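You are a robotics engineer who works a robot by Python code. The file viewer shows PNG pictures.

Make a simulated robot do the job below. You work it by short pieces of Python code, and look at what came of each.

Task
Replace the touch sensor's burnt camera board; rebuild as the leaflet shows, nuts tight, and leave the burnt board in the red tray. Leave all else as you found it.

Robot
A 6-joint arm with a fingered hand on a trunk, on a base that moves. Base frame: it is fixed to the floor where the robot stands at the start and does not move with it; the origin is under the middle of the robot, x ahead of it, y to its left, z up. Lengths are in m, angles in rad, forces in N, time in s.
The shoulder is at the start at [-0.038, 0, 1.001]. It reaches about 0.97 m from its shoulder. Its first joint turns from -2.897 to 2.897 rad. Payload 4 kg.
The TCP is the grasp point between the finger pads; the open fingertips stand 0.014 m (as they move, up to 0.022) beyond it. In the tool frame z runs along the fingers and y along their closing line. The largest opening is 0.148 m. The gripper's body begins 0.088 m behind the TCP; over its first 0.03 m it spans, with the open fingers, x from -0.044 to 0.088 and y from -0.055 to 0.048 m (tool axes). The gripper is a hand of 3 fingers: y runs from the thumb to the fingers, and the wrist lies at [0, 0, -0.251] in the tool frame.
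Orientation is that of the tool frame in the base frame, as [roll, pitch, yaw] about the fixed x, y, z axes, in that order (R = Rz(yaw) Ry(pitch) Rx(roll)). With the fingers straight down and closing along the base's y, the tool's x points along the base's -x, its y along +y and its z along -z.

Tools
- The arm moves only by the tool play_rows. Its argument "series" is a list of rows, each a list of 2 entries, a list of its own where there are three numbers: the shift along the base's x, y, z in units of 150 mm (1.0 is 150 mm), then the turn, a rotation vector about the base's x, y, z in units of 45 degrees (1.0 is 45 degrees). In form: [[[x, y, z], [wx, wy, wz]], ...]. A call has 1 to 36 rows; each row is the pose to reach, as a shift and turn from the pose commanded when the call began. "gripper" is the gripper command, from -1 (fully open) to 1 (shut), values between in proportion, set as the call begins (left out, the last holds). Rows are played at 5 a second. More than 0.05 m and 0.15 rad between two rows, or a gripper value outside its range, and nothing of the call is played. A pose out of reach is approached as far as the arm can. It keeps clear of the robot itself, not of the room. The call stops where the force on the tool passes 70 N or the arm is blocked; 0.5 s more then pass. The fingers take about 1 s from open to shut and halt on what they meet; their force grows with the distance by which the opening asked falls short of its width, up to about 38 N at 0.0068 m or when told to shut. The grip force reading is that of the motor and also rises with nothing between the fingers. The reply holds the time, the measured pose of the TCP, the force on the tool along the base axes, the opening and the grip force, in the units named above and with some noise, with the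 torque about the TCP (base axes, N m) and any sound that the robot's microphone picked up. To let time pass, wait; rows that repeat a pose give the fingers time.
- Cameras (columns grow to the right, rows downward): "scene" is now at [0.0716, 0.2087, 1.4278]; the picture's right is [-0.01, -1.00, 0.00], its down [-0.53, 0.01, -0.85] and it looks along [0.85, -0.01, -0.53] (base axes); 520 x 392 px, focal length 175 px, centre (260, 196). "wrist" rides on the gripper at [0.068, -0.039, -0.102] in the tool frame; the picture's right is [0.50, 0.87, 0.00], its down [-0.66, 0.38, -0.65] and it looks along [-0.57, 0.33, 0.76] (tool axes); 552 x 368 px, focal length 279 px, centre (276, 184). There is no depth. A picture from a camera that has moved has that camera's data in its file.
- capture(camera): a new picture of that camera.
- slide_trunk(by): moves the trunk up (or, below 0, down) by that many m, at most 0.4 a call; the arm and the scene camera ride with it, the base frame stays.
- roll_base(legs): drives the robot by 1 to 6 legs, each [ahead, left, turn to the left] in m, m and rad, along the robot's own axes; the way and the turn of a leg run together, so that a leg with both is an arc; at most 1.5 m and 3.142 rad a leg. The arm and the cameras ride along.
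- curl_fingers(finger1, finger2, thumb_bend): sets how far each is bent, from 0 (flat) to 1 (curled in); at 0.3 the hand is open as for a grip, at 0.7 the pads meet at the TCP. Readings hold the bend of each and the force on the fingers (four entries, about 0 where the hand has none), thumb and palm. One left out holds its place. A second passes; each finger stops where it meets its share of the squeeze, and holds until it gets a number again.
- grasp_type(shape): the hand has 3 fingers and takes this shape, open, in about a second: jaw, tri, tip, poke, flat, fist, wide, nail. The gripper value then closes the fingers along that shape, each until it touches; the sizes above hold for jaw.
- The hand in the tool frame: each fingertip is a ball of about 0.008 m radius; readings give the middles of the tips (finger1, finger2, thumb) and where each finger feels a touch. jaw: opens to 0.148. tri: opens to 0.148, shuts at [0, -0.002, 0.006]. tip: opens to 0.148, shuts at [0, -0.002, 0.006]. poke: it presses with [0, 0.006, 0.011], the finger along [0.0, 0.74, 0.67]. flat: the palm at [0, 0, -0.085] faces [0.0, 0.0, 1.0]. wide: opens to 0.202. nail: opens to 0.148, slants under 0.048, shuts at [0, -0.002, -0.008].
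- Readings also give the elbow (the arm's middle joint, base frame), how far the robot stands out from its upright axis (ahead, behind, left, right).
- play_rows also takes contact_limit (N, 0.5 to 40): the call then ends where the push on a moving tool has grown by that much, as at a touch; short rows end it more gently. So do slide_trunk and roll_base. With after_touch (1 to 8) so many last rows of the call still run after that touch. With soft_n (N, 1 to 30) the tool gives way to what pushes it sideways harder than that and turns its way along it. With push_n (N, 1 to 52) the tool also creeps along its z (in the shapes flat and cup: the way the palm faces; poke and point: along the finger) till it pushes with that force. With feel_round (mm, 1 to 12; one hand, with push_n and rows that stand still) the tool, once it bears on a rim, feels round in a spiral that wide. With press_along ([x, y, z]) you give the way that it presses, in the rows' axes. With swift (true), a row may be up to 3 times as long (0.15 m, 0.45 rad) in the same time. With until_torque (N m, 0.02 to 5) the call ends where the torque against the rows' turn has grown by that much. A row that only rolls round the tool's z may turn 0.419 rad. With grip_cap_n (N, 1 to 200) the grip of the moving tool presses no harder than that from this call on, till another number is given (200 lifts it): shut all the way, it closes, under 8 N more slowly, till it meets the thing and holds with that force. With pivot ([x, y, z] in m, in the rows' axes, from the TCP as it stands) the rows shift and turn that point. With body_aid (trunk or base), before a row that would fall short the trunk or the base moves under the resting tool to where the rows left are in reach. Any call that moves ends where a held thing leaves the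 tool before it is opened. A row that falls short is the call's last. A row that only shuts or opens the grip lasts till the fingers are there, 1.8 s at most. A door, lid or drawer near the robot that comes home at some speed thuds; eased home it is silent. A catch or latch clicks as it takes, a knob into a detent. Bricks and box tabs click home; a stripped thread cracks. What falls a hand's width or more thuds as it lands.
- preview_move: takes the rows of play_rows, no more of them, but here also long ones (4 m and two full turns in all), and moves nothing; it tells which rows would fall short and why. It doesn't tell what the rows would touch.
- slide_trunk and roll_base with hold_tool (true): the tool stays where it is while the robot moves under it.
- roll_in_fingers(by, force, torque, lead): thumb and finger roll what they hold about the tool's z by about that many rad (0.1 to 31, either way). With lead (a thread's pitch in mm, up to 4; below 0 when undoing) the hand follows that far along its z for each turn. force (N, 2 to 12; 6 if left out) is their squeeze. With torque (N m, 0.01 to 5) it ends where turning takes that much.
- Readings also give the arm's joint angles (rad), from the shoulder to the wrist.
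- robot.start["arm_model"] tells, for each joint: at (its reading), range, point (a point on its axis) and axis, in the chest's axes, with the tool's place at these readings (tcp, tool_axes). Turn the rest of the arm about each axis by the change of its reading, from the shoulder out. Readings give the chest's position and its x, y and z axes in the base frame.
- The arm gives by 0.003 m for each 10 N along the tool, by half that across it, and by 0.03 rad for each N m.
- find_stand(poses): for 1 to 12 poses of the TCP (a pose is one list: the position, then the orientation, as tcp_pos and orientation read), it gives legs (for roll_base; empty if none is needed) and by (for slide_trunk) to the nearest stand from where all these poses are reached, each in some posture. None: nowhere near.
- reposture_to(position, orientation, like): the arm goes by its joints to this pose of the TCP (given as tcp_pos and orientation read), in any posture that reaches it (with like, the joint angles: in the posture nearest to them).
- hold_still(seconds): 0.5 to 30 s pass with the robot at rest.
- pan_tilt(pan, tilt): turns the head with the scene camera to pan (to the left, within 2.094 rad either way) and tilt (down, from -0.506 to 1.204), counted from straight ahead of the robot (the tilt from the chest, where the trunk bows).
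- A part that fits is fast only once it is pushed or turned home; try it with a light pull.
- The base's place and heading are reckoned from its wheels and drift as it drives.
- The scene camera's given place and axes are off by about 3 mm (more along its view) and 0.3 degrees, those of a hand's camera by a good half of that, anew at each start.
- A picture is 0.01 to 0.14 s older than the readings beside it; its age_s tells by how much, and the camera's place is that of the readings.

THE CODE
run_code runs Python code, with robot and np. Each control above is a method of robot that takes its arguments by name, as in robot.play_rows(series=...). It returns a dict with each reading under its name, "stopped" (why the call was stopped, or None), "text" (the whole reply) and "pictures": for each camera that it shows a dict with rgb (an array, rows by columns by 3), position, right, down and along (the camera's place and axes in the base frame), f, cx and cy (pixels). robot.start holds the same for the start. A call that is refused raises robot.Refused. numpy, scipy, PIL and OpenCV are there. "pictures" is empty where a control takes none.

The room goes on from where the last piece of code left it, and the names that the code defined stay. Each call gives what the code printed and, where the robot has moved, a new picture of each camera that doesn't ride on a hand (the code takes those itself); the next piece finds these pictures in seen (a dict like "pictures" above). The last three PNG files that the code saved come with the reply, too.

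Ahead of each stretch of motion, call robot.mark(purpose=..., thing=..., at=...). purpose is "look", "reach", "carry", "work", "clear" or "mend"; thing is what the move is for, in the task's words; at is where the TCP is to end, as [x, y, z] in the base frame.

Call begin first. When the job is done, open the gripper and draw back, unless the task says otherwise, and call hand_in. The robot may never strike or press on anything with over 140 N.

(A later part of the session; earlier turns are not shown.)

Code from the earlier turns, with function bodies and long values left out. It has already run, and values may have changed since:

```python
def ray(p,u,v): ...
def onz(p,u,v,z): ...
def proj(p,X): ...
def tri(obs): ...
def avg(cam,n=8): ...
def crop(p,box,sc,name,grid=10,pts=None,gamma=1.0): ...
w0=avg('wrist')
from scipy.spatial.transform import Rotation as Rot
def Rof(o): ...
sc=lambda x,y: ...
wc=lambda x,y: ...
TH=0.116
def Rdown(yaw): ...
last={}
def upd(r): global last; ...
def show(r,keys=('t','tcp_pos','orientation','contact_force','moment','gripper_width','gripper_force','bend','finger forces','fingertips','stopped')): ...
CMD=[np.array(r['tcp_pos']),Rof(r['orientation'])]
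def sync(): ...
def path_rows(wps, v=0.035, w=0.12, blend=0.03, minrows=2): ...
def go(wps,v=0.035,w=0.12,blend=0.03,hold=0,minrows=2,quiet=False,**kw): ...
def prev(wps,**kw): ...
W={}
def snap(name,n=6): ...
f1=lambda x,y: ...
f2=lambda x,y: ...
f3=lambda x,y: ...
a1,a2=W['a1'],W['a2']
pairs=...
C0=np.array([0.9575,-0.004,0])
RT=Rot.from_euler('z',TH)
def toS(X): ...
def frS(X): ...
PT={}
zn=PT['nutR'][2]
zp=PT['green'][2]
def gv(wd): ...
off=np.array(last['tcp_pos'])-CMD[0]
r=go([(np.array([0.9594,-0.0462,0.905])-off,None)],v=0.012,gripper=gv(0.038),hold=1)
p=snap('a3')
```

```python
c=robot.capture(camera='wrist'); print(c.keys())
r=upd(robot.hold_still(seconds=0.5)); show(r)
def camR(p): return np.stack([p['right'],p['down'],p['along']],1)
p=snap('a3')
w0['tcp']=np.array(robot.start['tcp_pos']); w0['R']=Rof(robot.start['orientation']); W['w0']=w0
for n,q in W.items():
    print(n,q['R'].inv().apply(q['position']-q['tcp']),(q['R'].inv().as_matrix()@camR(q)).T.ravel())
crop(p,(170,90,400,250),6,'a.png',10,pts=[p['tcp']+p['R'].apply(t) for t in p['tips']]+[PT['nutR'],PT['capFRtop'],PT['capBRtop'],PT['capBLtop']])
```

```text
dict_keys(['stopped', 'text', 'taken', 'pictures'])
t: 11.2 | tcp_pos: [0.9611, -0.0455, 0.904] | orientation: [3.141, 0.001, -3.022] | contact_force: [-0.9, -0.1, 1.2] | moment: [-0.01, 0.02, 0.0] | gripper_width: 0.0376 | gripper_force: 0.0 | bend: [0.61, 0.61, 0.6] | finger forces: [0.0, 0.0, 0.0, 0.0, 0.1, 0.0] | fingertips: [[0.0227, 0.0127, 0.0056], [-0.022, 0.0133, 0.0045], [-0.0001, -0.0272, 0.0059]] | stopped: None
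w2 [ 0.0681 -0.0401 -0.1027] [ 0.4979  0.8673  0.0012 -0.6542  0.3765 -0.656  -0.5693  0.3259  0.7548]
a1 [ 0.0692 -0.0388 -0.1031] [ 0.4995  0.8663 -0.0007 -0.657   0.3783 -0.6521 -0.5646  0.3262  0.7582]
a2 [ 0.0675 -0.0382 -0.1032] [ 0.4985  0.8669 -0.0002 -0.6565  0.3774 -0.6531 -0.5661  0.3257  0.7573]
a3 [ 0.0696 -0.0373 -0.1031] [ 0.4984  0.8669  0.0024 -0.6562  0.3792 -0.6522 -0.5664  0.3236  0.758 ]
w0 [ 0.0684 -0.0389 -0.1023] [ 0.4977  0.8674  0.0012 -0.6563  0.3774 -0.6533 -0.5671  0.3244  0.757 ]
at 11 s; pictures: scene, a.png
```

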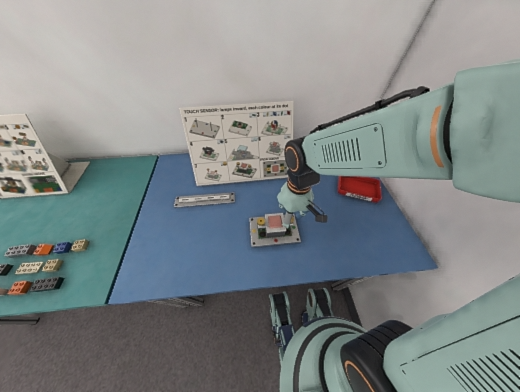

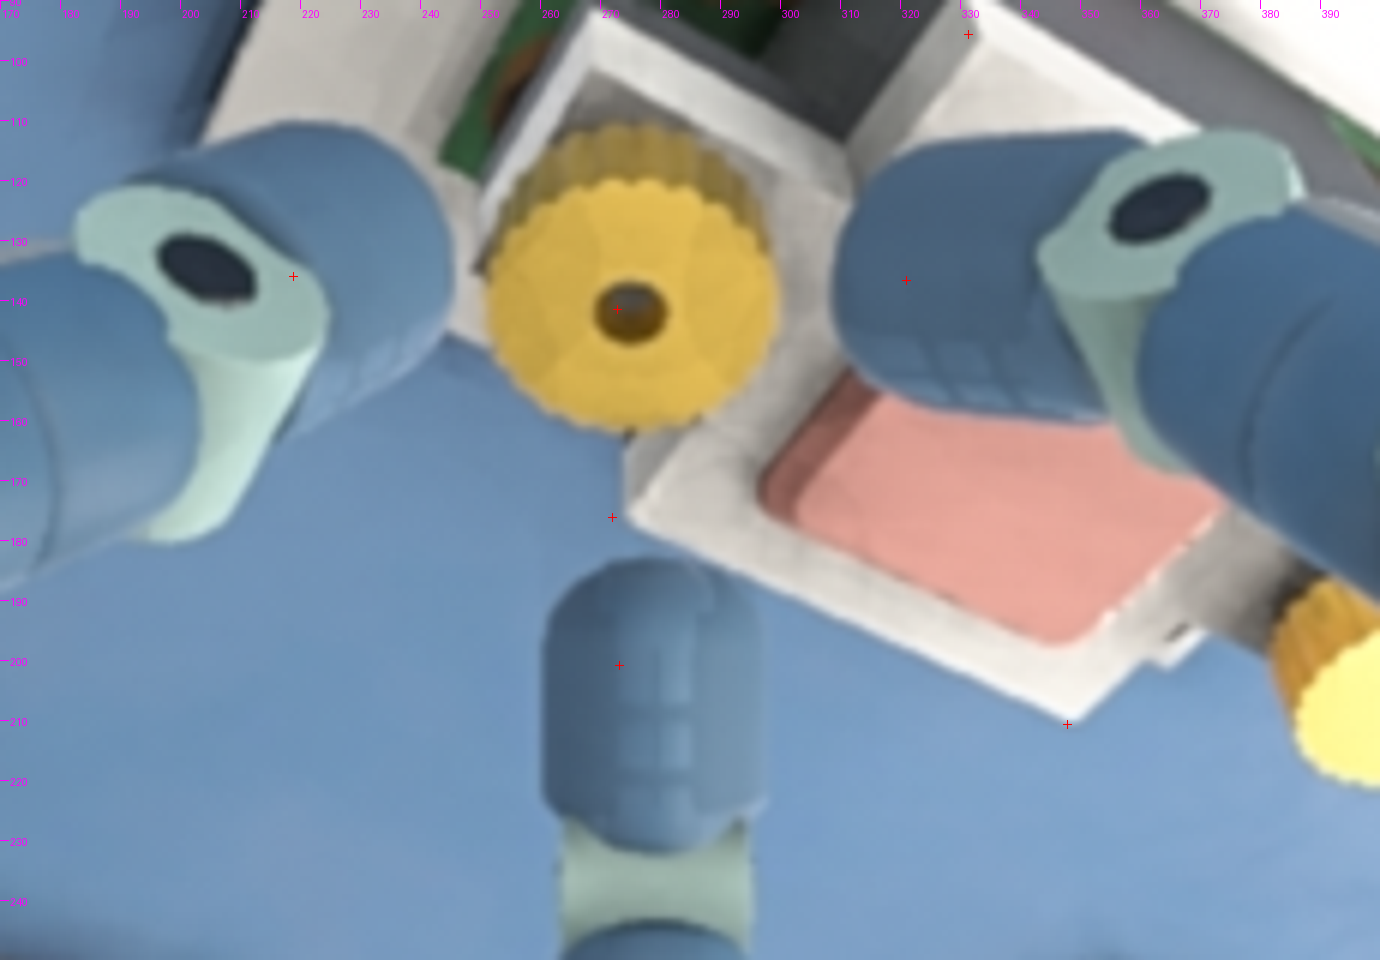

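```python
for i in range(4):
    c=robot.capture(camera='wrist')['pictures']['wrist']; print(c['position'],c['along'],c['age_s'])
import cv2
from scipy import ndimage as ndi
def blob(p,uv,rad=14,kind='dark',thr=None):
    a=p['rgb'].astype(float); u0,v0=int(round(uv[0])),int(round(uv[1]))
    x0,x1,y0,y1=max(u0-rad,0),min(u0+rad+1,a.shape[1]),max(v0-rad,0),min(v0+rad+1,a.shape[0])
    b=a[y0:y1,x0:x1]
    if kind=='dark': s=-b.mean(2)
    elif kind=='green': s=b[...,1]-b[...,0]
    elif kind=='red': s=b[...,0]-b[...,1]
    elif kind=='blue': s=b[...,2]-b[...,0]
    elif kind=='yellow': s=b[...,0]-b[...,2]
    Z=4; s=cv2.resize(s,None,fx=Z,fy=Z,interpolation=cv2.INTER_CUBIC)
    cy,cx=int((uv[1]-y0)*Z),int((uv[0]-x0)*Z)
    loc=s[max(cy-3*Z,0):cy+3*Z,max(cx-3*Z,0):cx+3*Z]; top=np.percentile(loc,90)
    bg=np.percentile(s,35)
    m=s>((top+bg)/2 if thr is None else thr)
    lab,n=ndi.label(m); 
    l=lab[max(cy-3*Z,0):cy+3*Z,max(cx-3*Z,0):cx+3*Z]; l=l[l>0]
    if len(l)==0: return None
    k=np.bincount(l).argmax(); mm=ndi.binary_fill_holes(lab==k)
    ys,xs=np.nonzero(mm)
    edge=bool(xs.min()==0 or ys.min()==0 or xs.max()==mm.shape[1]-1 or ys.max()==mm.shape[0]-1)
    return np.array([x0+(xs.mean()+.5)/Z,y0+(ys.mean()+.5)/Z]),mm.sum()/Z/Z,edge
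FE=dict(sFR=([-0.0491,-0.0698,0.8135],'dark'),sBR=([0.0425,-0.0702,0.8135],'dark'),sFL=([-0.0488,0.0817,0.8135],'dark'),sBL=([0.0429,0.0818,0.8135],'dark'),
 green=([-0.003,-0.066,0.8128],'green'),red=([-0.0457,0.0058,0.8128],'red'),yellow=([-0.003,0.078,0.8128],'yellow'),blue=([0.040,0.0058,0.8128],'blue'))
for n in('a1','a2','a3'):
    for k,(X,kind) in FE.items():
        uv=proj(W[n],frS(X))
        if 5<uv[0]<547 and 5<uv[1]<363: print(n,k,uv,blob(W[n],uv,kind=kind))
```

```text
[ 0.8964 -0.0909  1.007 ] [ 0.5244  0.3894 -0.7572] 0.045
[ 0.8964 -0.0909  1.007 ] [ 0.5244  0.3894 -0.7572] 0.045
[ 0.8964 -0.0909  1.007 ] [ 0.5244  0.3894 -0.7572] 0.045
[ 0.8964 -0.0909  1.007 ] [ 0.5244  0.3894 -0.7572] 0.045
a1 sFR [395.4202  37.4725] (array([395.0807,  37.3603]), np.float64(112.8125), False)
a1 sBR [324.5092 127.4507] (array([324.7375, 127.2485]), np.float64(55.8125), False)
a1 sFL [509.6874 125.2873] (array([506.6283, 120.7648]), np.float64(402.625), True)
a1 sBL [431.5357 187.2723] (array([434.2819, 178.7096]), np.float64(308.8125), True)
a1 green [359.3075  89.4631] (array([359.6194,  89.1311]), np.float64(133.5), False)
a1 red [454.6659  88.6376] (array([449.9985,  90.9747]), np.float64(441.9375), True)
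a1 yellow [464.564  157.1256] (array([456.8543, 158.544 ]), np.float64(334.3125), True)
a1 blue [384.2079 157.6991] (array([380.851 , 158.9893]), np.float64(29.25), False)
a2 sBR [228.6876 102.7937] (array([228.7657, 103.0237]), np.float64(72.9375), False)
a2 sFL [432.7664  99.9754] (array([432.4403,  99.7233]), np.float64(77.0625), False)
a2 sBL [361.4191 171.881 ] (array([361.0544, 171.6059]), np.float64(36.75), False)
a2 green [257.1041  57.6842] (array([257.0009,  57.5915]), np.float64(185.1875), False)
a2 red [363.3158  56.5335] (array([363.8458,  56.3975]), np.float64(189.5), False)
a2 yellow [390.5868 137.2906] (array([394.3057, 135.542 ]), np.float64(31.8125), False)
a2 blue [302.7077 138.0585] (array([299.3734, 138.7852]), np.float64(458.0), True)
a3 sBR [212.6924 120.2623] (array([212.2862, 117.8524]), np.float64(363.9375), True)
a3 sFL [445.6336 117.2005] (array([445.7464, 116.6365]), np.float64(98.0625), False)
a3 sBL [363.6029 193.9005] (array([370.5138, 196.7023]), np.float64(432.75), True)
a3 green [243.5986  70.199 ] (array([244.9382,  70.228 ]), np.float64(243.4375), False)
a3 red [366.6686  68.9069] (array([368.2469,  68.5744]), np.float64(251.4375), False)
a3 yellow [396.7216 157.4112] (array([397.6749, 161.1993]), np.float64(531.1875), True)
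a3 blue [297.7011 158.2188] (array([298.2239, 158.6419]), np.float64(437.6875), True)
at 11 s; pictures: none, as the robot has not moved
```

```python
Mc=np.mean([q['R'].inv().as_matrix()@camR(q) for q in W.values()],0); U,_,Vt=np.linalg.svd(Mc); Mc=U@Vt
CAM=np.array([0.0684,-0.039,-0.1025])-0.0017*Mc[:,0]
def toolcam(p=None):
    return dict(position=CAM,right=Mc[:,0],down=Mc[:,1],along=Mc[:,2],f=278.7,cx=276.,cy=184.,rgb=None if p is None else p['rgb'])
def intool(u,v,zt): return onz(toolcam(),u,v,zt)
nt=intool(275.1,142,0.021); print(nt)
d=CMD[1].apply([nt[0],nt[1],0]); print(d)
r=go([(CMD[0]+d+[0,0,-0.006],None),(CMD[0]+d+[0,0,-0.018],None)],v=0.006,blend=0.004,contact_limit=5,hold=2)
p=snap('a4'); crop(p,(170,90,400,250),6,'a.png',10)
```

```text
[-0.0002 -0.0022  0.021 ]
[ 0.0005 -0.0021 -0.    ]
t: 12.7 | tcp_pos: [0.9609, -0.0473, 0.8859] | orientation: [3.141, 0.001, -3.022] | contact_force: [-1.7, 0.4, 0.1] | moment: [0.0, 0.05, -0.03] | gripper_width: 0.0378 | gripper_force: 0.1 | bend: [0.6, 0.6, 0.6] | finger forces: [0.1, 0.0, 0.0, 0.0, 0.0, 0.0] | fingertips: [[0.0226, 0.0137, 0.0057], [-0.0232, 0.0128, 0.0059], [-0.0001, -0.0272, 0.0059]] | stopped: None
at 13 s; pictures: scene, a.png
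```

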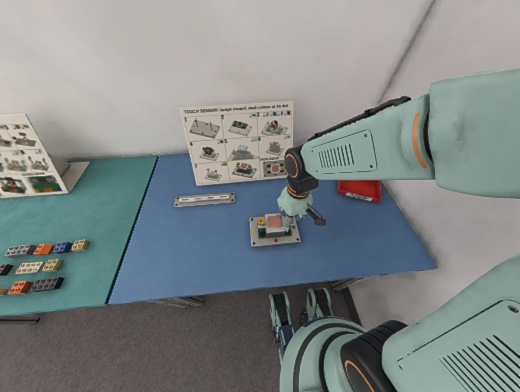

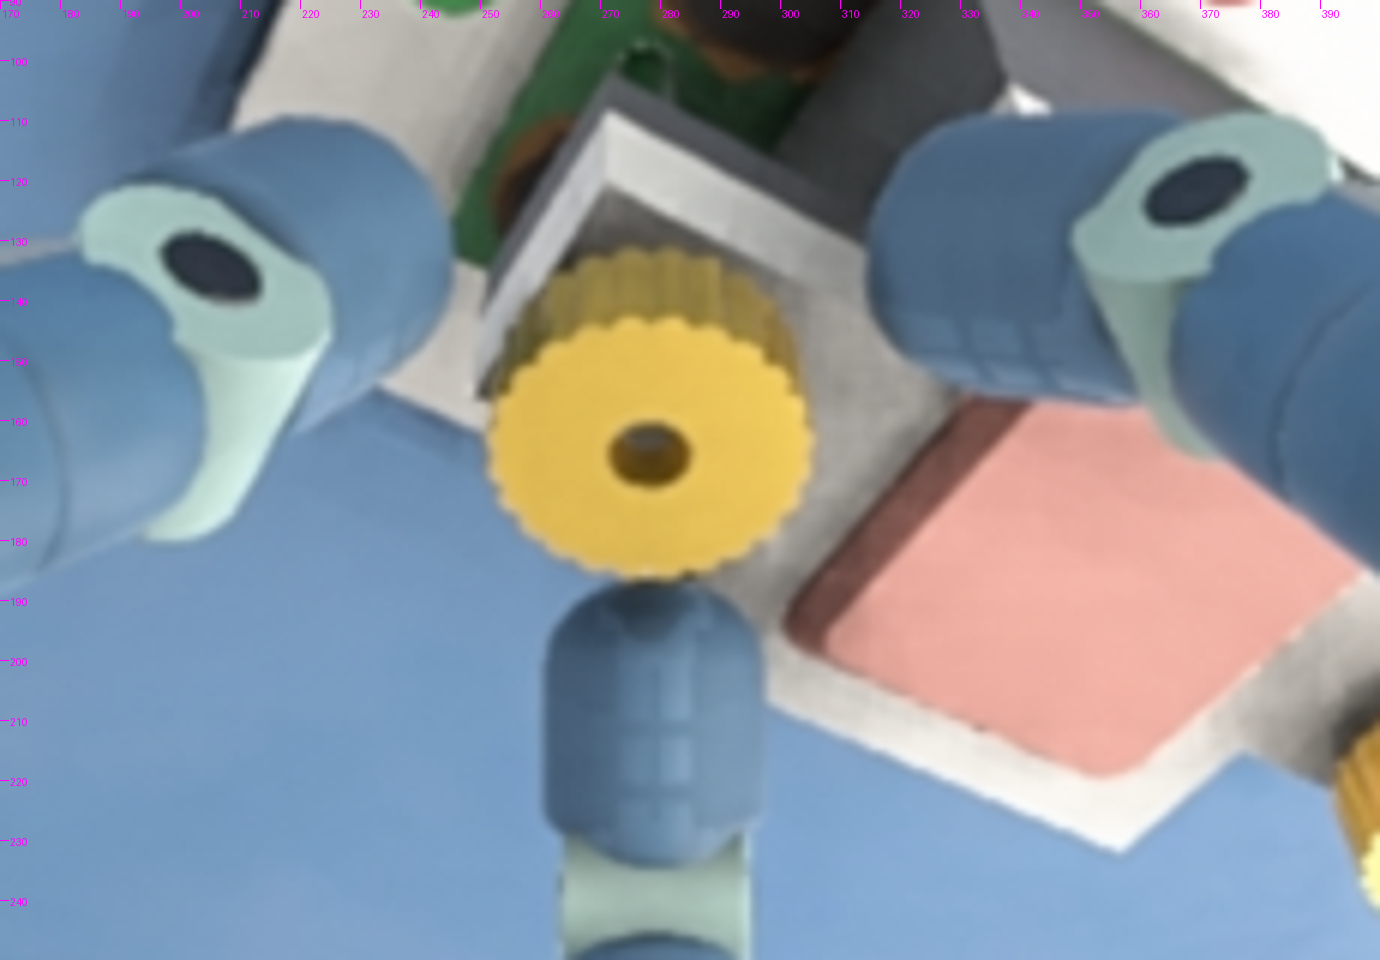

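```python
robot.mark(purpose='work',thing='right nut',at=[0.961,-0.0473,0.887])
r=upd(robot.roll_in_fingers(by=-6.3,lead=-1.0,force=8)); print(r['text']); sync()
p=snap('a5'); crop(p,(0,0,552,368),2.5,'a.png',20)
```

```text
t: 108.8
tcp_pos: [0.9541, -0.0508, 0.8868]
orientation: [-3.109, 0.023, 1.012]
contact_force: [-0.4, -0.5, 0.4]
mean force: [0.06, -0.25, 0.45]
moment: [0.0, 0.0, -0.02]
gripper_width: 0.0772
gripper_force: 0.0
shape: tip
bend: [0.49, 0.49, 0.49]
finger forces: [0.1, 0.1, 0.1, 0.0, 0.0, 0.0]
fingertips: [[0.0406, 0.0236, 0.0058], [-0.0401, 0.0233, 0.0062], [0.0002, -0.0464, 0.006]]
joint angles: [-0.237, -0.021, 0.0, 2.217, -0.051, 0.789, 0.948]
elbow: [0.7198, -0.1503, 1.3612]
trunk travel left (down, up): [-0.15, 0.167]
robot x, y, heading: [0.655, -0.1669, 0.121]
stands out: [0.387, 0.316, 0.341, 0.26]
chest position: [0.5899, -0.173, 1.0061]
chest axes: [[0.9737, 0.1162, -0.196], [-0.1185, 0.993, 0.0], [0.1947, 0.0232, 0.9806]]
head pan, tilt: [-0.101, 0.951]
fingers rolled: -6.109
strokes: 10
at 109 s; pictures: scene, a.png
```

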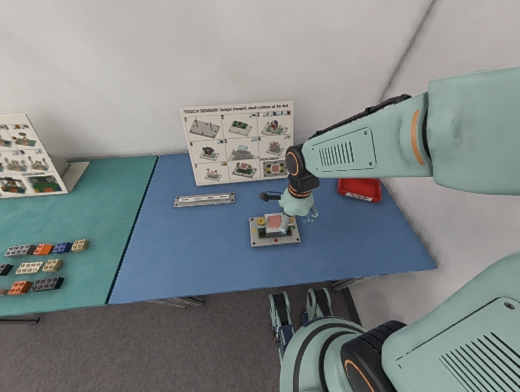

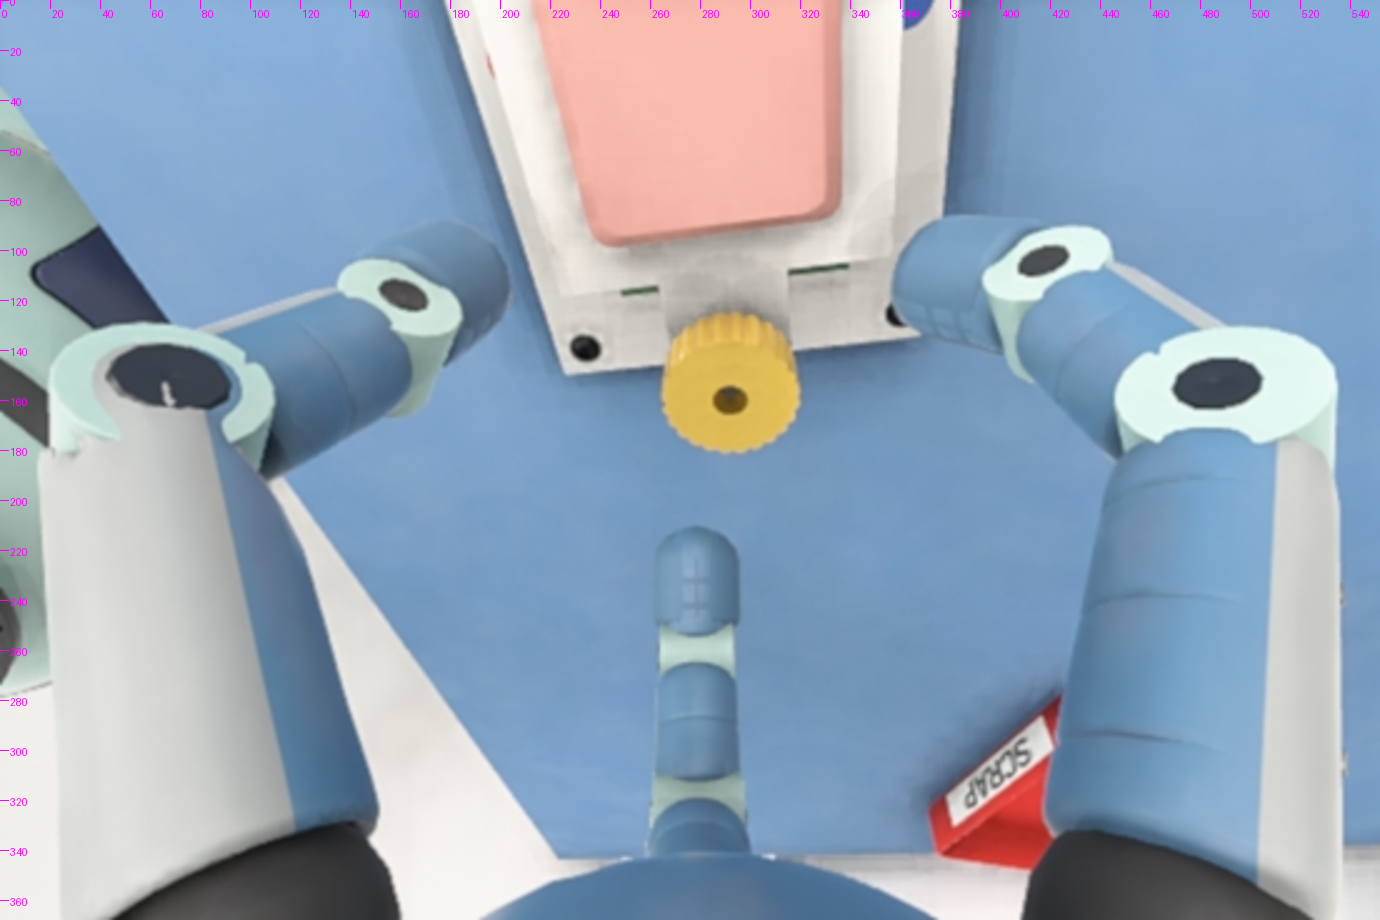

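```python
p=W['a5']
crop(p,(215,75,375,195),8,'a.png',10,pts=[frS(FE['sFR'][0]),frS(FE['sBR'][0]),PT['nutR'],PT['capFRtop'],PT['capBRtop']])
def nutfit(p,uv,rad=40):
    a=p['rgb'].astype(float); u0,v0=int(uv[0]),int(uv[1])
    b=a[v0-rad:v0+rad,u0-rad:u0+rad]; s=b[...,0]-b[...,2]
    Z=6; s=cv2.resize(s,None,fx=Z,fy=Z,interpolation=cv2.INTER_CUBIC)
    m=s>45; lab,n=ndi.label(m); k=np.bincount(lab[lab>0]).argmax(); m=ndi.binary_fill_holes(lab==k)
    ys,xs=np.nonzero(m)
    return (u0-rad+xs.min()/Z,u0-rad+(xs.max()+1)/Z,v0-rad+ys.min()/Z,v0-rad+(ys.max()+1)/Z)
for n,uv in(('a2',(285,110)),('a3',(275,138)),('a4',(278,160)),('a5',(292,155))): print(n,nutfit(W[n],uv),blob(W[n],(uv[0],uv[1]+4),rad=12,kind='dark'))
print(p['position'],p['tcp'])
```

```text
a2 (np.float64(264.0), np.float64(306.1666666666667), np.float64(88.0), np.float64(132.66666666666666)) (array([284.9552, 113.9273]), np.float64(69.5625), False)
a3 (np.float64(250.33333333333334), np.float64(300.3333333333333), np.float64(110.66666666666667), np.float64(162.16666666666669)) (array([275.1263, 142.2576]), np.float64(96.375), False)
a4 (np.float64(251.33333333333334), np.float64(306.1666666666667), np.float64(131.5), np.float64(186.66666666666669)) (array([278.3555, 165.9407]), np.float64(110.3125), False)
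a5 (np.float64(264.8333333333333), np.float64(319.6666666666667), np.float64(124.5), np.float64(180.83333333333331)) (array([292.1111, 160.1516]), np.float64(115.75), False)
[0.9605 0.0284 0.9895] [ 0.9541 -0.0508  0.8868]
at 109 s; pictures: a.png
```

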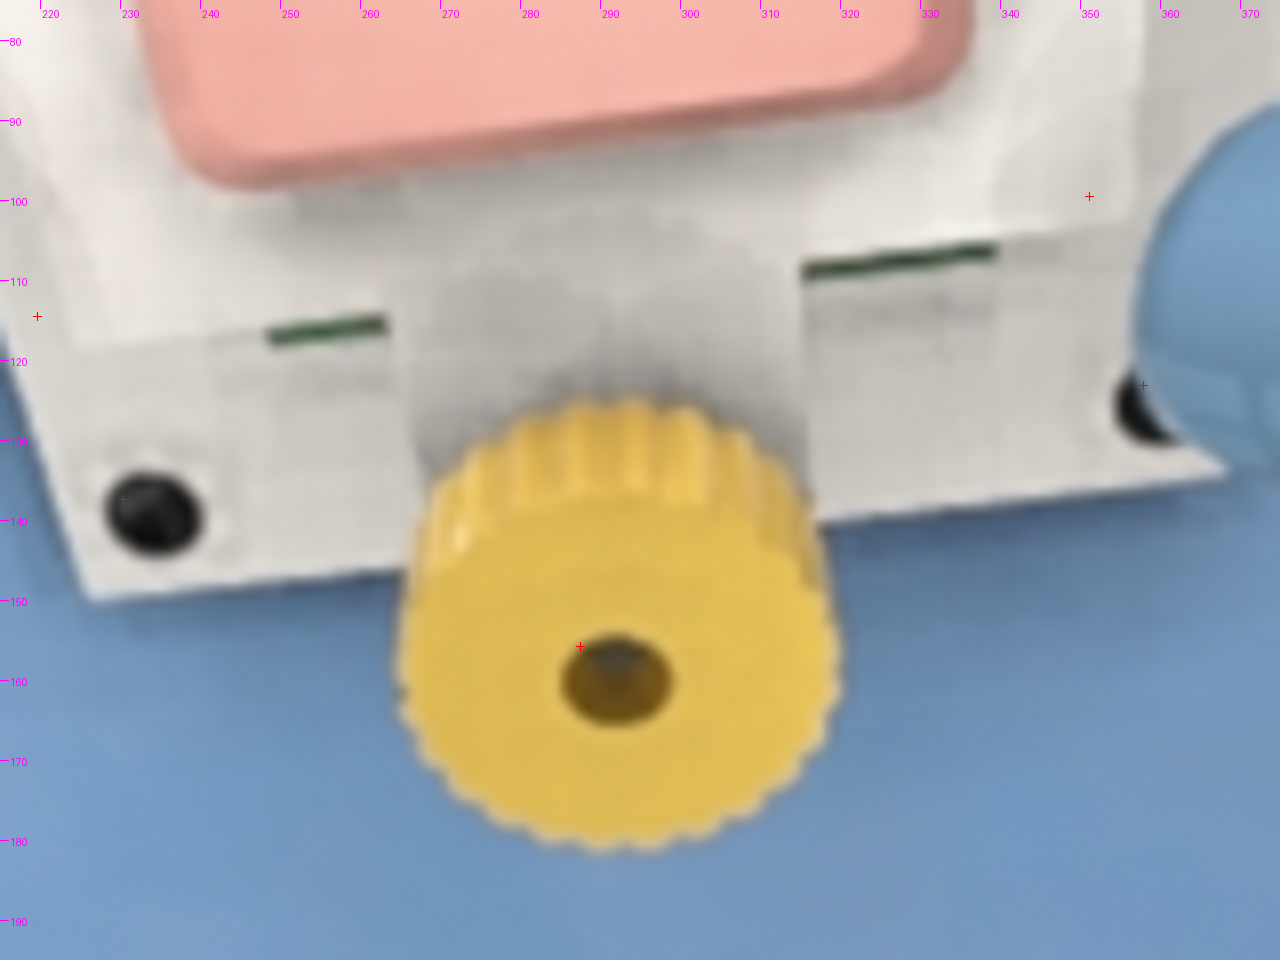

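```python
from scipy.optimize import least_squares
CAM0=np.array([0.0684,-0.039,-0.1025]); Mc0=Mc.copy()
def toolpose(p):
    Rc=Rot.from_matrix(camR(p)@Mc0.T); R=Rot.from_quat([Rc.as_quat(),p['R'].as_quat()]).mean()
    return 0.5*(p['tcp']+p['position']-R.apply(CAM0)),R
OBS=[]
def ob(view,name,uv,s=0.4): OBS.append((view,name,np.array(uv,float),s))
for n,(u,v) in pairs.items():
    if n in('green','screwBR'): continue
    ob('a1',n,u,0.6); ob('a2',n,v,0.6)
for v,ks in dict(a1=['sFR','sBR','green'],a2=['sBR','sFL','sBL','green','red'],a3=['sFL','green','red']).items():
    for k in ks: ob(v,k,blob(W[v],proj(W[v],frS(FE[k][0])),kind=FE[k][1])[0],0.3)
f4=lambda x,y:(170+x/6,90+y/6)
ob('a3','nutR',f4(631,312)); ob('a3','capBRtop',f4(626,519),.6); ob('a3','capBLtop',f4(1075,723),.6); ob('a3','earFtop',f4(595,70),.8); ob('a3','earFbot',f4(592,3),.8)
ob('a4','nutR',f4(650,455)); ob('a4','capBLtop',f4(1121,854),.6); ob('a4','earFtop',f4(609,185),.8); ob('a4','earFbot',f4(607,110),.8)
for k in('green','red','sFL'):
    b=blob(W['a4'],proj(W['a4'],frS(FE[k][0])),kind=FE[k][1]); print(k,b)
    if not b[2]: ob('a4',k,b[0],0.3)
f5=lambda x,y:(215+x/8,75+y/8)
ob('a5','sFR',f5(154,513),.3); ob('a5','plateFR',f5(88,602),.6); ob('a1','plateFR',f1(571,57),.6); ob('a5','plateBR',f5(1232,472),.8); ob('a5','capFRtop',f5(75,348),.8); ob('a5','capBRtop',f5(1132,221),.8)
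ob('a5','nutR5',f5(617,680))
X0={k:frS(v[0]) for k,v in FE.items()}; X0.update(PT); X0['plateFR']=frS([-0.058,-0.079,0.813]); X0['nutR5']=PT['nutR'].copy()
MOUNT=np.r_[-0.0017*Mc0[:,0],0,0,0]
def BA(extra=None,verbose=True):
    global MOUNT,POSE,XS
    views=sorted({o[0] for o in OBS}); names=sorted({o[1] for o in OBS})
    tp={v:toolpose(W[v]) for v in views}
    vi={v:i for i,v in enumerate(views)}; ni={n:i for i,n in enumerate(names)}
    OV=np.array([vi[o[0]] for o in OBS]); ON=np.array([ni[o[1]] for o in OBS]); UV=np.array([o[2] for o in OBS]); SG=np.array([o[3] for o in OBS])
    T0=np.array([tp[v][0] for v in views]); R0=Rot.concatenate([tp[v][1] for v in views])
    def unpack(x): return x[:6],x[6:6+6*len(views)].reshape(-1,6),x[6+6*len(views):].reshape(-1,3)
    def res(x):
        m,dv,P=unpack(x); M=Rot.from_rotvec(m[3:]).as_matrix()@Mc0; C=CAM0+m[:3]
        Rm=(Rot.from_rotvec(dv[:,3:])*R0).as_matrix(); T=T0+dv[:,:3]
        loc=np.einsum('nji,nj->ni',Rm[OV],P[ON]-T[OV])-C; c=loc@M
        uv=np.array([276,184])+278.7*c[:,:2]/c[:,2:]
        out=[((uv-UV)/SG[:,None]).ravel(),m[:3]/0.002,m[3:]/0.003,(dv[:,:3]/0.0005).ravel(),(dv[:,3:]/0.0015).ravel(),((P-np.array([X0[n] for n in names]))/0.05).ravel()]
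        # hand's plane of symmetry seen in the picture
        for r_,u_ in((0.027,278.9),(0.082,278.3)):
            c=(np.array([-0.866*r_,0.5*r_,0.006])-C)@M; out.append([(276+278.7*c[0]/c[2]-u_)/0.4])
        if extra: out.append(extra({n:P[i] for n,i in ni.items()}))
        return np.concatenate(out)
    x0=np.r_[MOUNT,np.zeros(6*len(views)),np.array([X0[n] for n in names]).ravel()]
    s=least_squares(res,x0,x_scale=0.001,loss='soft_l1',f_scale=2.0); m,dv,P=unpack(s.x)
    MOUNT=m; XS={n:P[i] for n,i in ni.items()}
    POSE={v:(T0[i]+dv[i,:3],Rot.from_rotvec(dv[i,3:])*R0[i]) for v,i in vi.items()}
    e=res(s.x)[:2*len(OBS)].reshape(-1,2)*SG[:,None]
    if verbose:
        print('mount',m*1000,'rms',np.sqrt((e**2).mean()))
        for o,ee in zip(OBS,e):
            if np.abs(ee).max()>1.0: print('  big',o[0],o[1],ee)
        for v,i in vi.items(): print('  ',v,POSE[v][0],dv[i]*1000)
BA(lambda P:(P['nutR5']-P['nutR'])[:2]/0.0001)
for n in XS: print(n,XS[n],toS(XS[n]))
```

```text
green (array([245.0878,  82.5037]), np.float64(278.25), False)
red (array([377.3844,  80.9006]), np.float64(284.75), False)
sFL (array([458.9813, 130.4964]), np.float64(105.5), False)
mount [-0.2053 -2.0634 -0.0704 -2.0507  0.7212 -0.2549] rms 0.24100596755471212
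  big a5 plateBR [1.7615 0.5101]
   a1 [ 0.9917 -0.1399  0.9505] [-0.2639 -0.1534  0.0495 -0.119   0.0913  0.5313]
   a2 [ 0.9619 -0.0515  0.9412] [ 0.5103  0.4847 -0.2497  0.0622 -0.2874 -0.4378]
   a3 [ 0.9604 -0.0452  0.9044] [ 0.0129 -0.4324  0.1393  0.3849  0.2509 -0.1296]
   a4 [ 0.9602 -0.0473  0.8859] [-0.4289  0.1816 -0.0899 -0.0725  0.1604  0.1647]
   a5 [ 0.954  -0.0507  0.8872] [ 0.1834 -0.0631  0.1477 -0.1554 -0.2956  0.0988]
boardBR [ 0.9916 -0.0547  0.8148] [ 0.028  -0.0543  0.8148]
boardFR [ 0.9309 -0.0618  0.8139] [-0.0332 -0.0543  0.8139]
capBLtop [0.9817 0.0339 0.8694] [0.0284 0.0349 0.8694]
capBRtop [ 0.9891 -0.0272  0.8685] [ 0.0287 -0.0267  0.8685]
capFRbot [ 0.9275 -0.0344  0.8564] [-0.0333 -0.0268  0.8564]
capFRtop [ 0.9276 -0.0344  0.8681] [-0.0332 -0.0267  0.8681]
capinbot [ 0.9459 -0.0324  0.8568] [-0.0148 -0.0269  0.8568]
capintop [ 0.9461 -0.0324  0.8685] [-0.0146 -0.0268  0.8685]
earFbot [ 0.9492 -0.0604  0.8572] [-0.0148 -0.055   0.8572]
earFtop [ 0.9498 -0.0596  0.8686] [-0.0141 -0.0543  0.8686]
gelBL [0.9724 0.0204 0.8723] [0.0176 0.0225 0.8723]
green [ 0.9625 -0.0717  0.8127] [-0.0028 -0.0678  0.8127]
hearFbot [ 0.9489 -0.0602  0.8514] [-0.015  -0.0548  0.8514]
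housFRbot [ 0.9276 -0.033   0.8169] [-0.0331 -0.0254  0.8169]
nutR [ 0.9601 -0.0479  0.8838] [-0.0025 -0.0439  0.8838]
nutR5 [ 0.9601 -0.0479  0.8839] [-0.0025 -0.0439  0.8839]
plateBR [ 1.0172 -0.078   0.8124] [ 0.0508 -0.0804  0.8124]
plateFR [ 0.9098 -0.0905  0.812 ] [-0.0574 -0.0804  0.812 ]
red [ 0.9118 -0.0042  0.8105] [-0.0454  0.0051  0.8105]
sBL [0.9914 0.0806 0.8125] [0.0435 0.0801 0.8125]
sBR [ 1.0085 -0.0703  0.8128] [ 0.043  -0.0717  0.8128]
sFL [0.9002 0.0707 0.8115] [-0.0483  0.0808  0.8115]
sFR [ 0.9176 -0.0806  0.8122] [-0.0485 -0.0714  0.8122]
at 109 s; pictures: none, as the robot has not moved
```

```python
def setmount():
    global CAM,Mc
    CAM=CAM0+MOUNT[:3]; Mc=Rot.from_rotvec(MOUNT[3:]).as_matrix()@Mc0
setmount()
def camat(T,R,rgb=None):
    M=R.as_matrix()@Mc
    return dict(position=T+R.apply(CAM),right=M[:,0],down=M[:,1],along=M[:,2],f=278.7,cx=276.,cy=184.,rgb=rgb)
def cal(n): 
    T,R=POSE[n] if n in POSE else toolpose(W[n]); return camat(T,R,W[n]['rgb'])
CMD[0],CMD[1]=POSE['a5'][0].copy(),POSE['a5'][1]
NR=np.array([0.9601,-0.0479,0.8838])
robot.mark(purpose='mend',thing='right nut',at=[0.9601,-0.0479,0.886])
r=go([([0.9601,-0.0479,0.886],Rdown(-2.13))],minrows=3,hold=3,gripper=gv(0.036))
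p=snap('a6'); print(toolpose(p)[0],last['joint angles'])
def nutcheck(n,zt=0.003):
    p=W[n]; b=blob(p,proj(toolcam(),[0,0,zt]),rad=14); e=nutfit(p,b[0].astype(int)-[0,4]); wd=e[1]-e[0]
    dep=0.131*54.8/wd; o,d=ray(toolcam(),*b[0]); X=o+d*dep/(d@Mc[:,2])
    print(n,'hole',b[0],'width',round(wd,2),'in tool by size',X*1000,'at zt',intool(*b[0],zt)*1000); return b[0]
nutcheck('a4'); nutcheck('a6')
crop(p,(200,90,360,230),7,'a.png',10)
```

```text
t: 110.4 | tcp_pos: [0.9615, -0.0465, 0.8855] | orientation: [3.14, 0.001, 1.014] | contact_force: [0.1, -0.5, 0.4] | moment: [-0.01, 0.0, -0.02] | gripper_width: 0.0341 | gripper_force: 0.0 | bend: [0.59, 0.59, 0.61] | finger forces: [0.0, 0.0, 0.1, 0.0, 0.0, 0.0] | fingertips: [[0.0232, 0.0138, 0.0073], [-0.0245, 0.0145, 0.0072], [-0.0004, -0.026, 0.0063]] | stopped: None
[ 0.961  -0.047   0.8856] [-0.25, -0.023, 0.0, 2.224, -0.075, 0.75, 0.977]
a4 hole [278.3571 165.9466] width 54.83 in tool by size [ 0.2024 -0.5049  2.0495] at zt [-0.4153 -0.1364  3.    ]
a6 hole [278.68   167.2119] width 53.83 in tool by size [-1.381   0.6105  3.597 ] at zt [-0.9898  0.3761  3.    ]
at 110 s; pictures: scene, a.png
```

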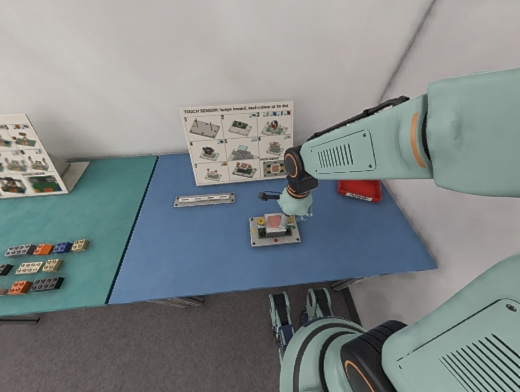

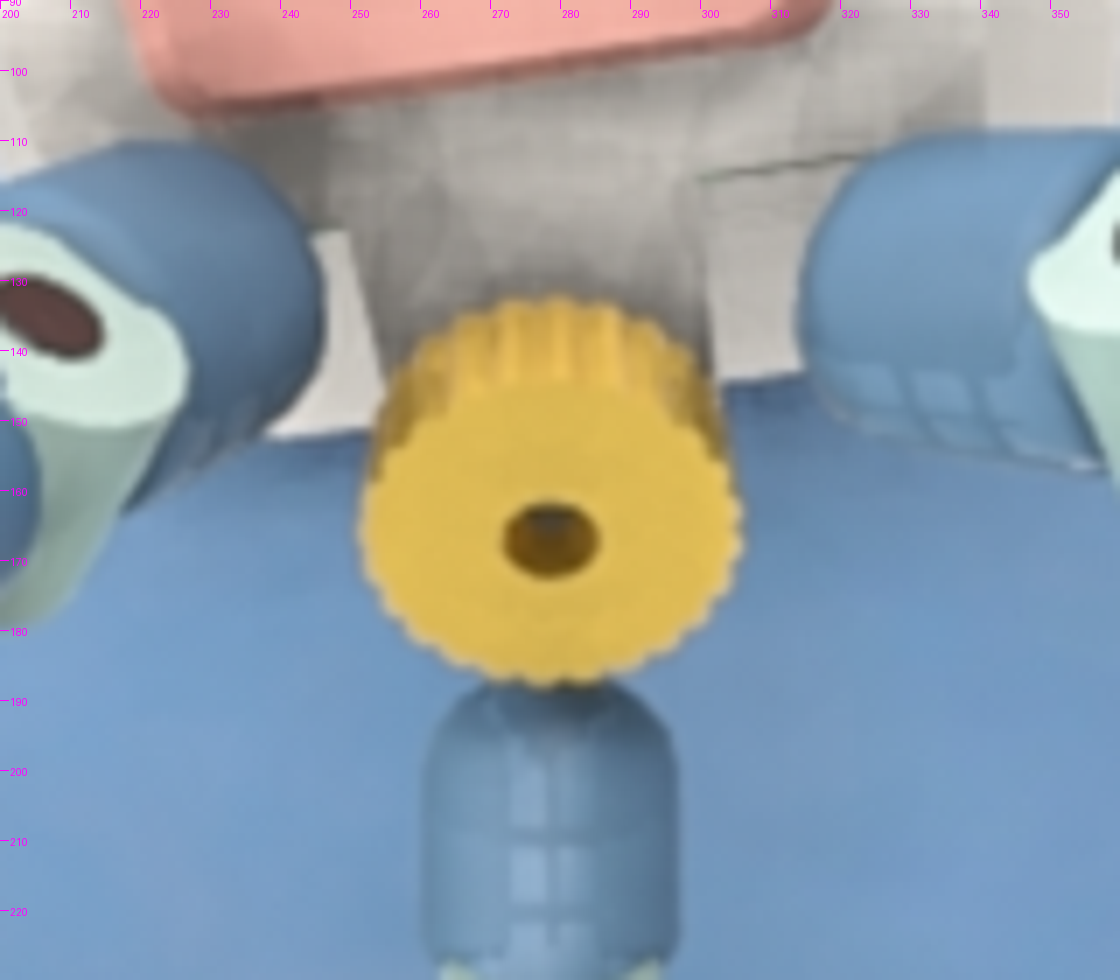

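```python
robot.mark(purpose='work',thing='right nut',at=[0.9601,-0.0479,0.886])
d=CMD[1].apply([-0.0008,0.0003,0])
r=go([(CMD[0]+d,None)],minrows=1,hold=4,gripper=1,grip_cap_n=15)
print(r['text'])
p=snap('a7'); nutcheck('a7'); crop(p,(200,90,360,230),7,'a.png',10)
```

```text
t: 112.1 | tcp_pos: [0.9613, -0.0478, 0.8849] | orientation: [3.14, 0.001, 1.014] | contact_force: [-1.3, -0.3, -0.4] | moment: [0.01, 0.01, 0.01] | gripper_width: 0.0203 | gripper_force: 10.3 | bend: [0.65, 0.65, 0.64] | finger forces: [8.4, 9.2, 0.0, 0.0, 9.2, 0.0] | fingertips: [[0.015, 0.0088, 0.0062], [-0.0144, 0.0084, 0.0059], [0.0004, -0.0176, 0.0053]] | stopped: None
t: 112.1
tcp_pos: [0.9613, -0.0478, 0.8849]
orientation: [3.14, 0.001, 1.014]
contact_force: [-1.3, -0.3, -0.4]
mean force: [-0.88, -1.3, 0.1]
moment: [0.01, 0.01, 0.01]
gripper_width: 0.0203
gripper_force: 10.3
shape: tip
bend: [0.65, 0.65, 0.64]
finger forces: [8.4, 9.2, 0.0, 0.0, 9.2, 0.0]
fingertips: [[0.015, 0.0088, 0.0062], [-0.0144, 0.0084, 0.0059], [0.0004, -0.0176, 0.0053]]
touch: [[0.0097, 0.0058, 0.0062], [-0.0102, 0.0076, 0.0059], [0.0004, -0.0134, 0.0063]]
joint angles: [-0.246, -0.023, 0.0, 2.225, -0.073, 0.749, 0.972]
elbow: [0.7186, -0.1503, 1.3611]
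joints allow a turn about the tool's z of: [1.92, -3.84]
trunk travel left (down, up): [-0.15, 0.167]
robot x, y, heading: [0.655, -0.1669, 0.121]
stands out: [0.375, 0.316, 0.341, 0.26]
chest position: [0.5898, -0.1731, 1.0061]
chest axes: [[0.9737, 0.1162, -0.196], [-0.1185, 0.993, 0.0001], [0.1946, 0.0232, 0.9806]]
head pan, tilt: [-0.101, 0.951]
a7 hole [279.2148 165.5393] width 53.67 in tool by size [-0.9421  0.6601  4.4511] at zt [-0.0047  0.0943  3.    ]
at 112 s; pictures: scene, a.png
```

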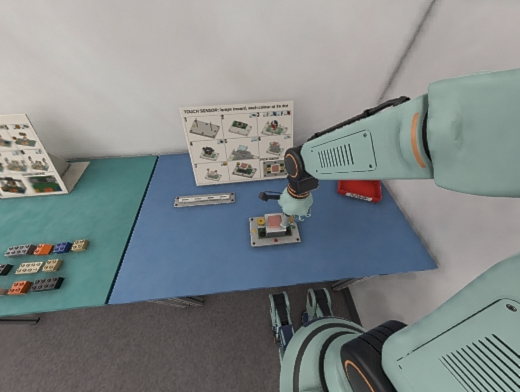

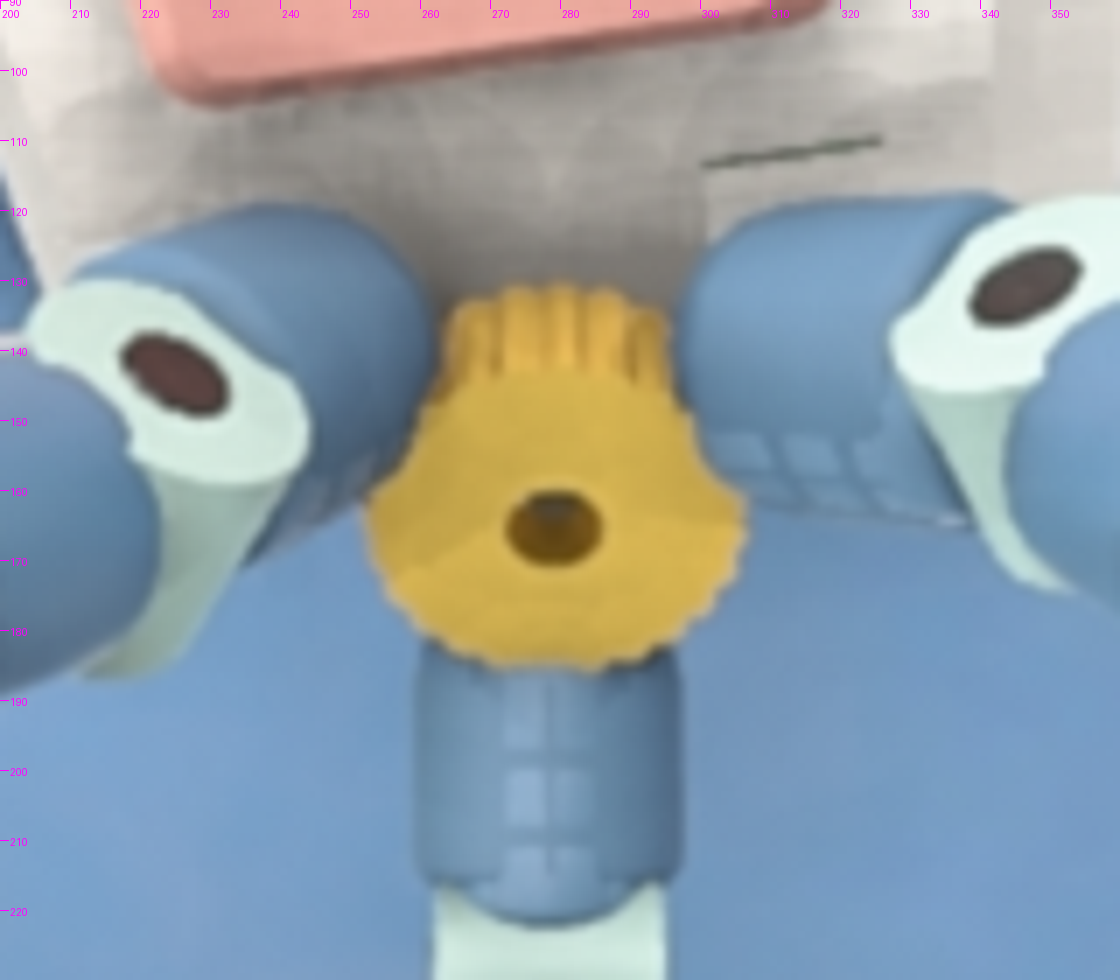

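```python
def turn(ang,dz=0,step=0.3,hold=0,quiet=False,pre=0,dxy=(0,0),**kw):
    n=max(int(np.ceil(abs(ang)/step))+1,2); wt=np.ones(n)
    if n>=4: wt[0]=wt[-1]=0.5
    u=np.cumsum(wt)/wt.sum(); ax=-CMD[1].apply([0,0,1.0])
    sh=np.array([dxy[0],dxy[1],dz])
    rows=[[[0,0,0],[0,0,0]]]*pre+[[list(map(float,sh*t/0.15)),list(map(float,ax*ang*t/(np.pi/4)))] for t in u]; rows+=[rows[-1]]*hold
    r=upd(robot.play_rows(series=rows,**kw))
    if r['stopped'] or 'push_n' in kw: sync()
    else: CMD[0]=CMD[0]+sh; CMD[1]=Rot.from_rotvec(ax*ang)*CMD[1]
    if not quiet: show(r); print('  j7',r['joint angles'][-1],[l for l in r['text'].split('\n') if any(k in l for k in('sound','heard','mean','micro'))])
    return r
r=turn(0.39,step=0.1)
p=snap('a8'); nutcheck('a8'); crop(p,(200,90,360,230),7,'a.png',10)
```

```text
t: 113.5 | tcp_pos: [0.9614, -0.048, 0.8848] | orientation: [3.141, 0.001, 1.403] | contact_force: [-0.2, -0.8, 0.0] | moment: [0.0, -0.02, -0.03] | gripper_width: 0.0203 | gripper_force: 10.5 | bend: [0.65, 0.65, 0.64] | finger forces: [9.5, 9.4, 0.1, 0.0, 9.0, 0.0] | fingertips: [[0.015, 0.0081, 0.0059], [-0.0147, 0.0084, 0.0058], [0.0004, -0.0176, 0.0053]] | stopped: None
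  j7 0.579 []
a8 hole [279.4778 165.4672] width 54.0 in tool by size [-0.4302  0.4983  3.8128] at zt [0.0941 0.1808 3.    ]
at 113 s; pictures: scene, a.png
```

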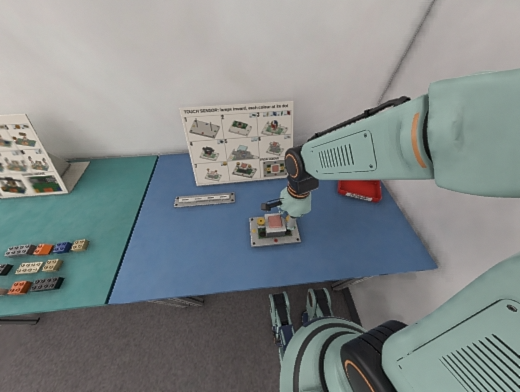

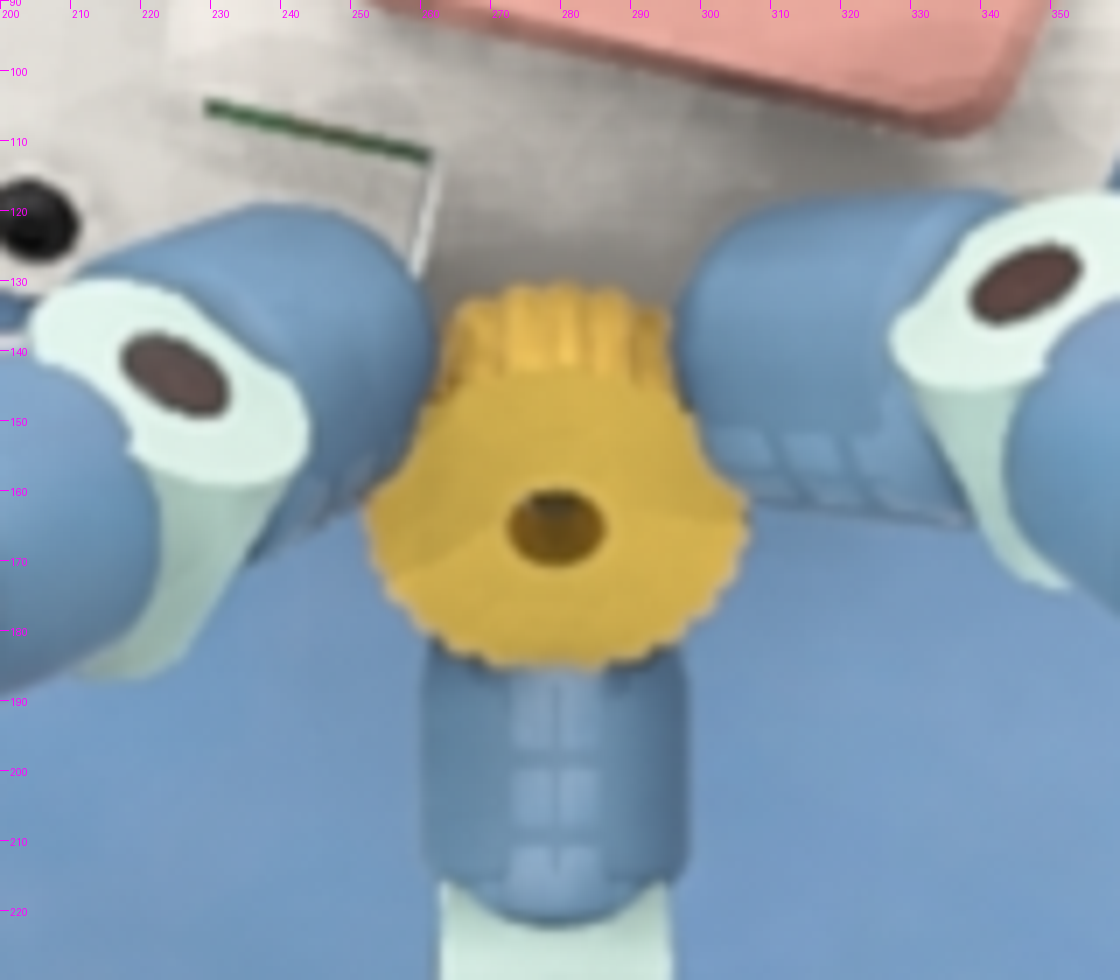

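```python
r=turn(3.42,dz=0.0008,step=0.38,hold=2)
p=snap('a9'); nutcheck('a9'); crop(p,(200,90,360,230),7,'a.png',10); crop(p,(0,0,552,368),2,'b.png',20)
```

```text
t: 116.3 | tcp_pos: [0.9604, -0.0473, 0.8863] | orientation: [3.142, 0.002, -1.457] | contact_force: [-0.4, 3.2, 0.3] | moment: [0.02, 0.01, 0.0] | gripper_width: 0.0195 | gripper_force: 14.9 | bend: [0.65, 0.65, 0.64] | finger forces: [12.0, 11.7, 0.1, 0.0, 11.3, 0.0] | fingertips: [[0.015, 0.0081, 0.0059], [-0.0147, 0.0084, 0.0058], [-0.0003, -0.017, 0.0057]] | stopped: None
  j7 -2.847 ['mean force: [-0.25, 2.86, 0.05]']
a9 hole [280.1751 165.4426] width 54.83 in tool by size [0.7836 0.1463 2.2031] at zt [0.2709 0.4597 3.    ]
at 116 s; pictures: scene, a.png, b.png
```

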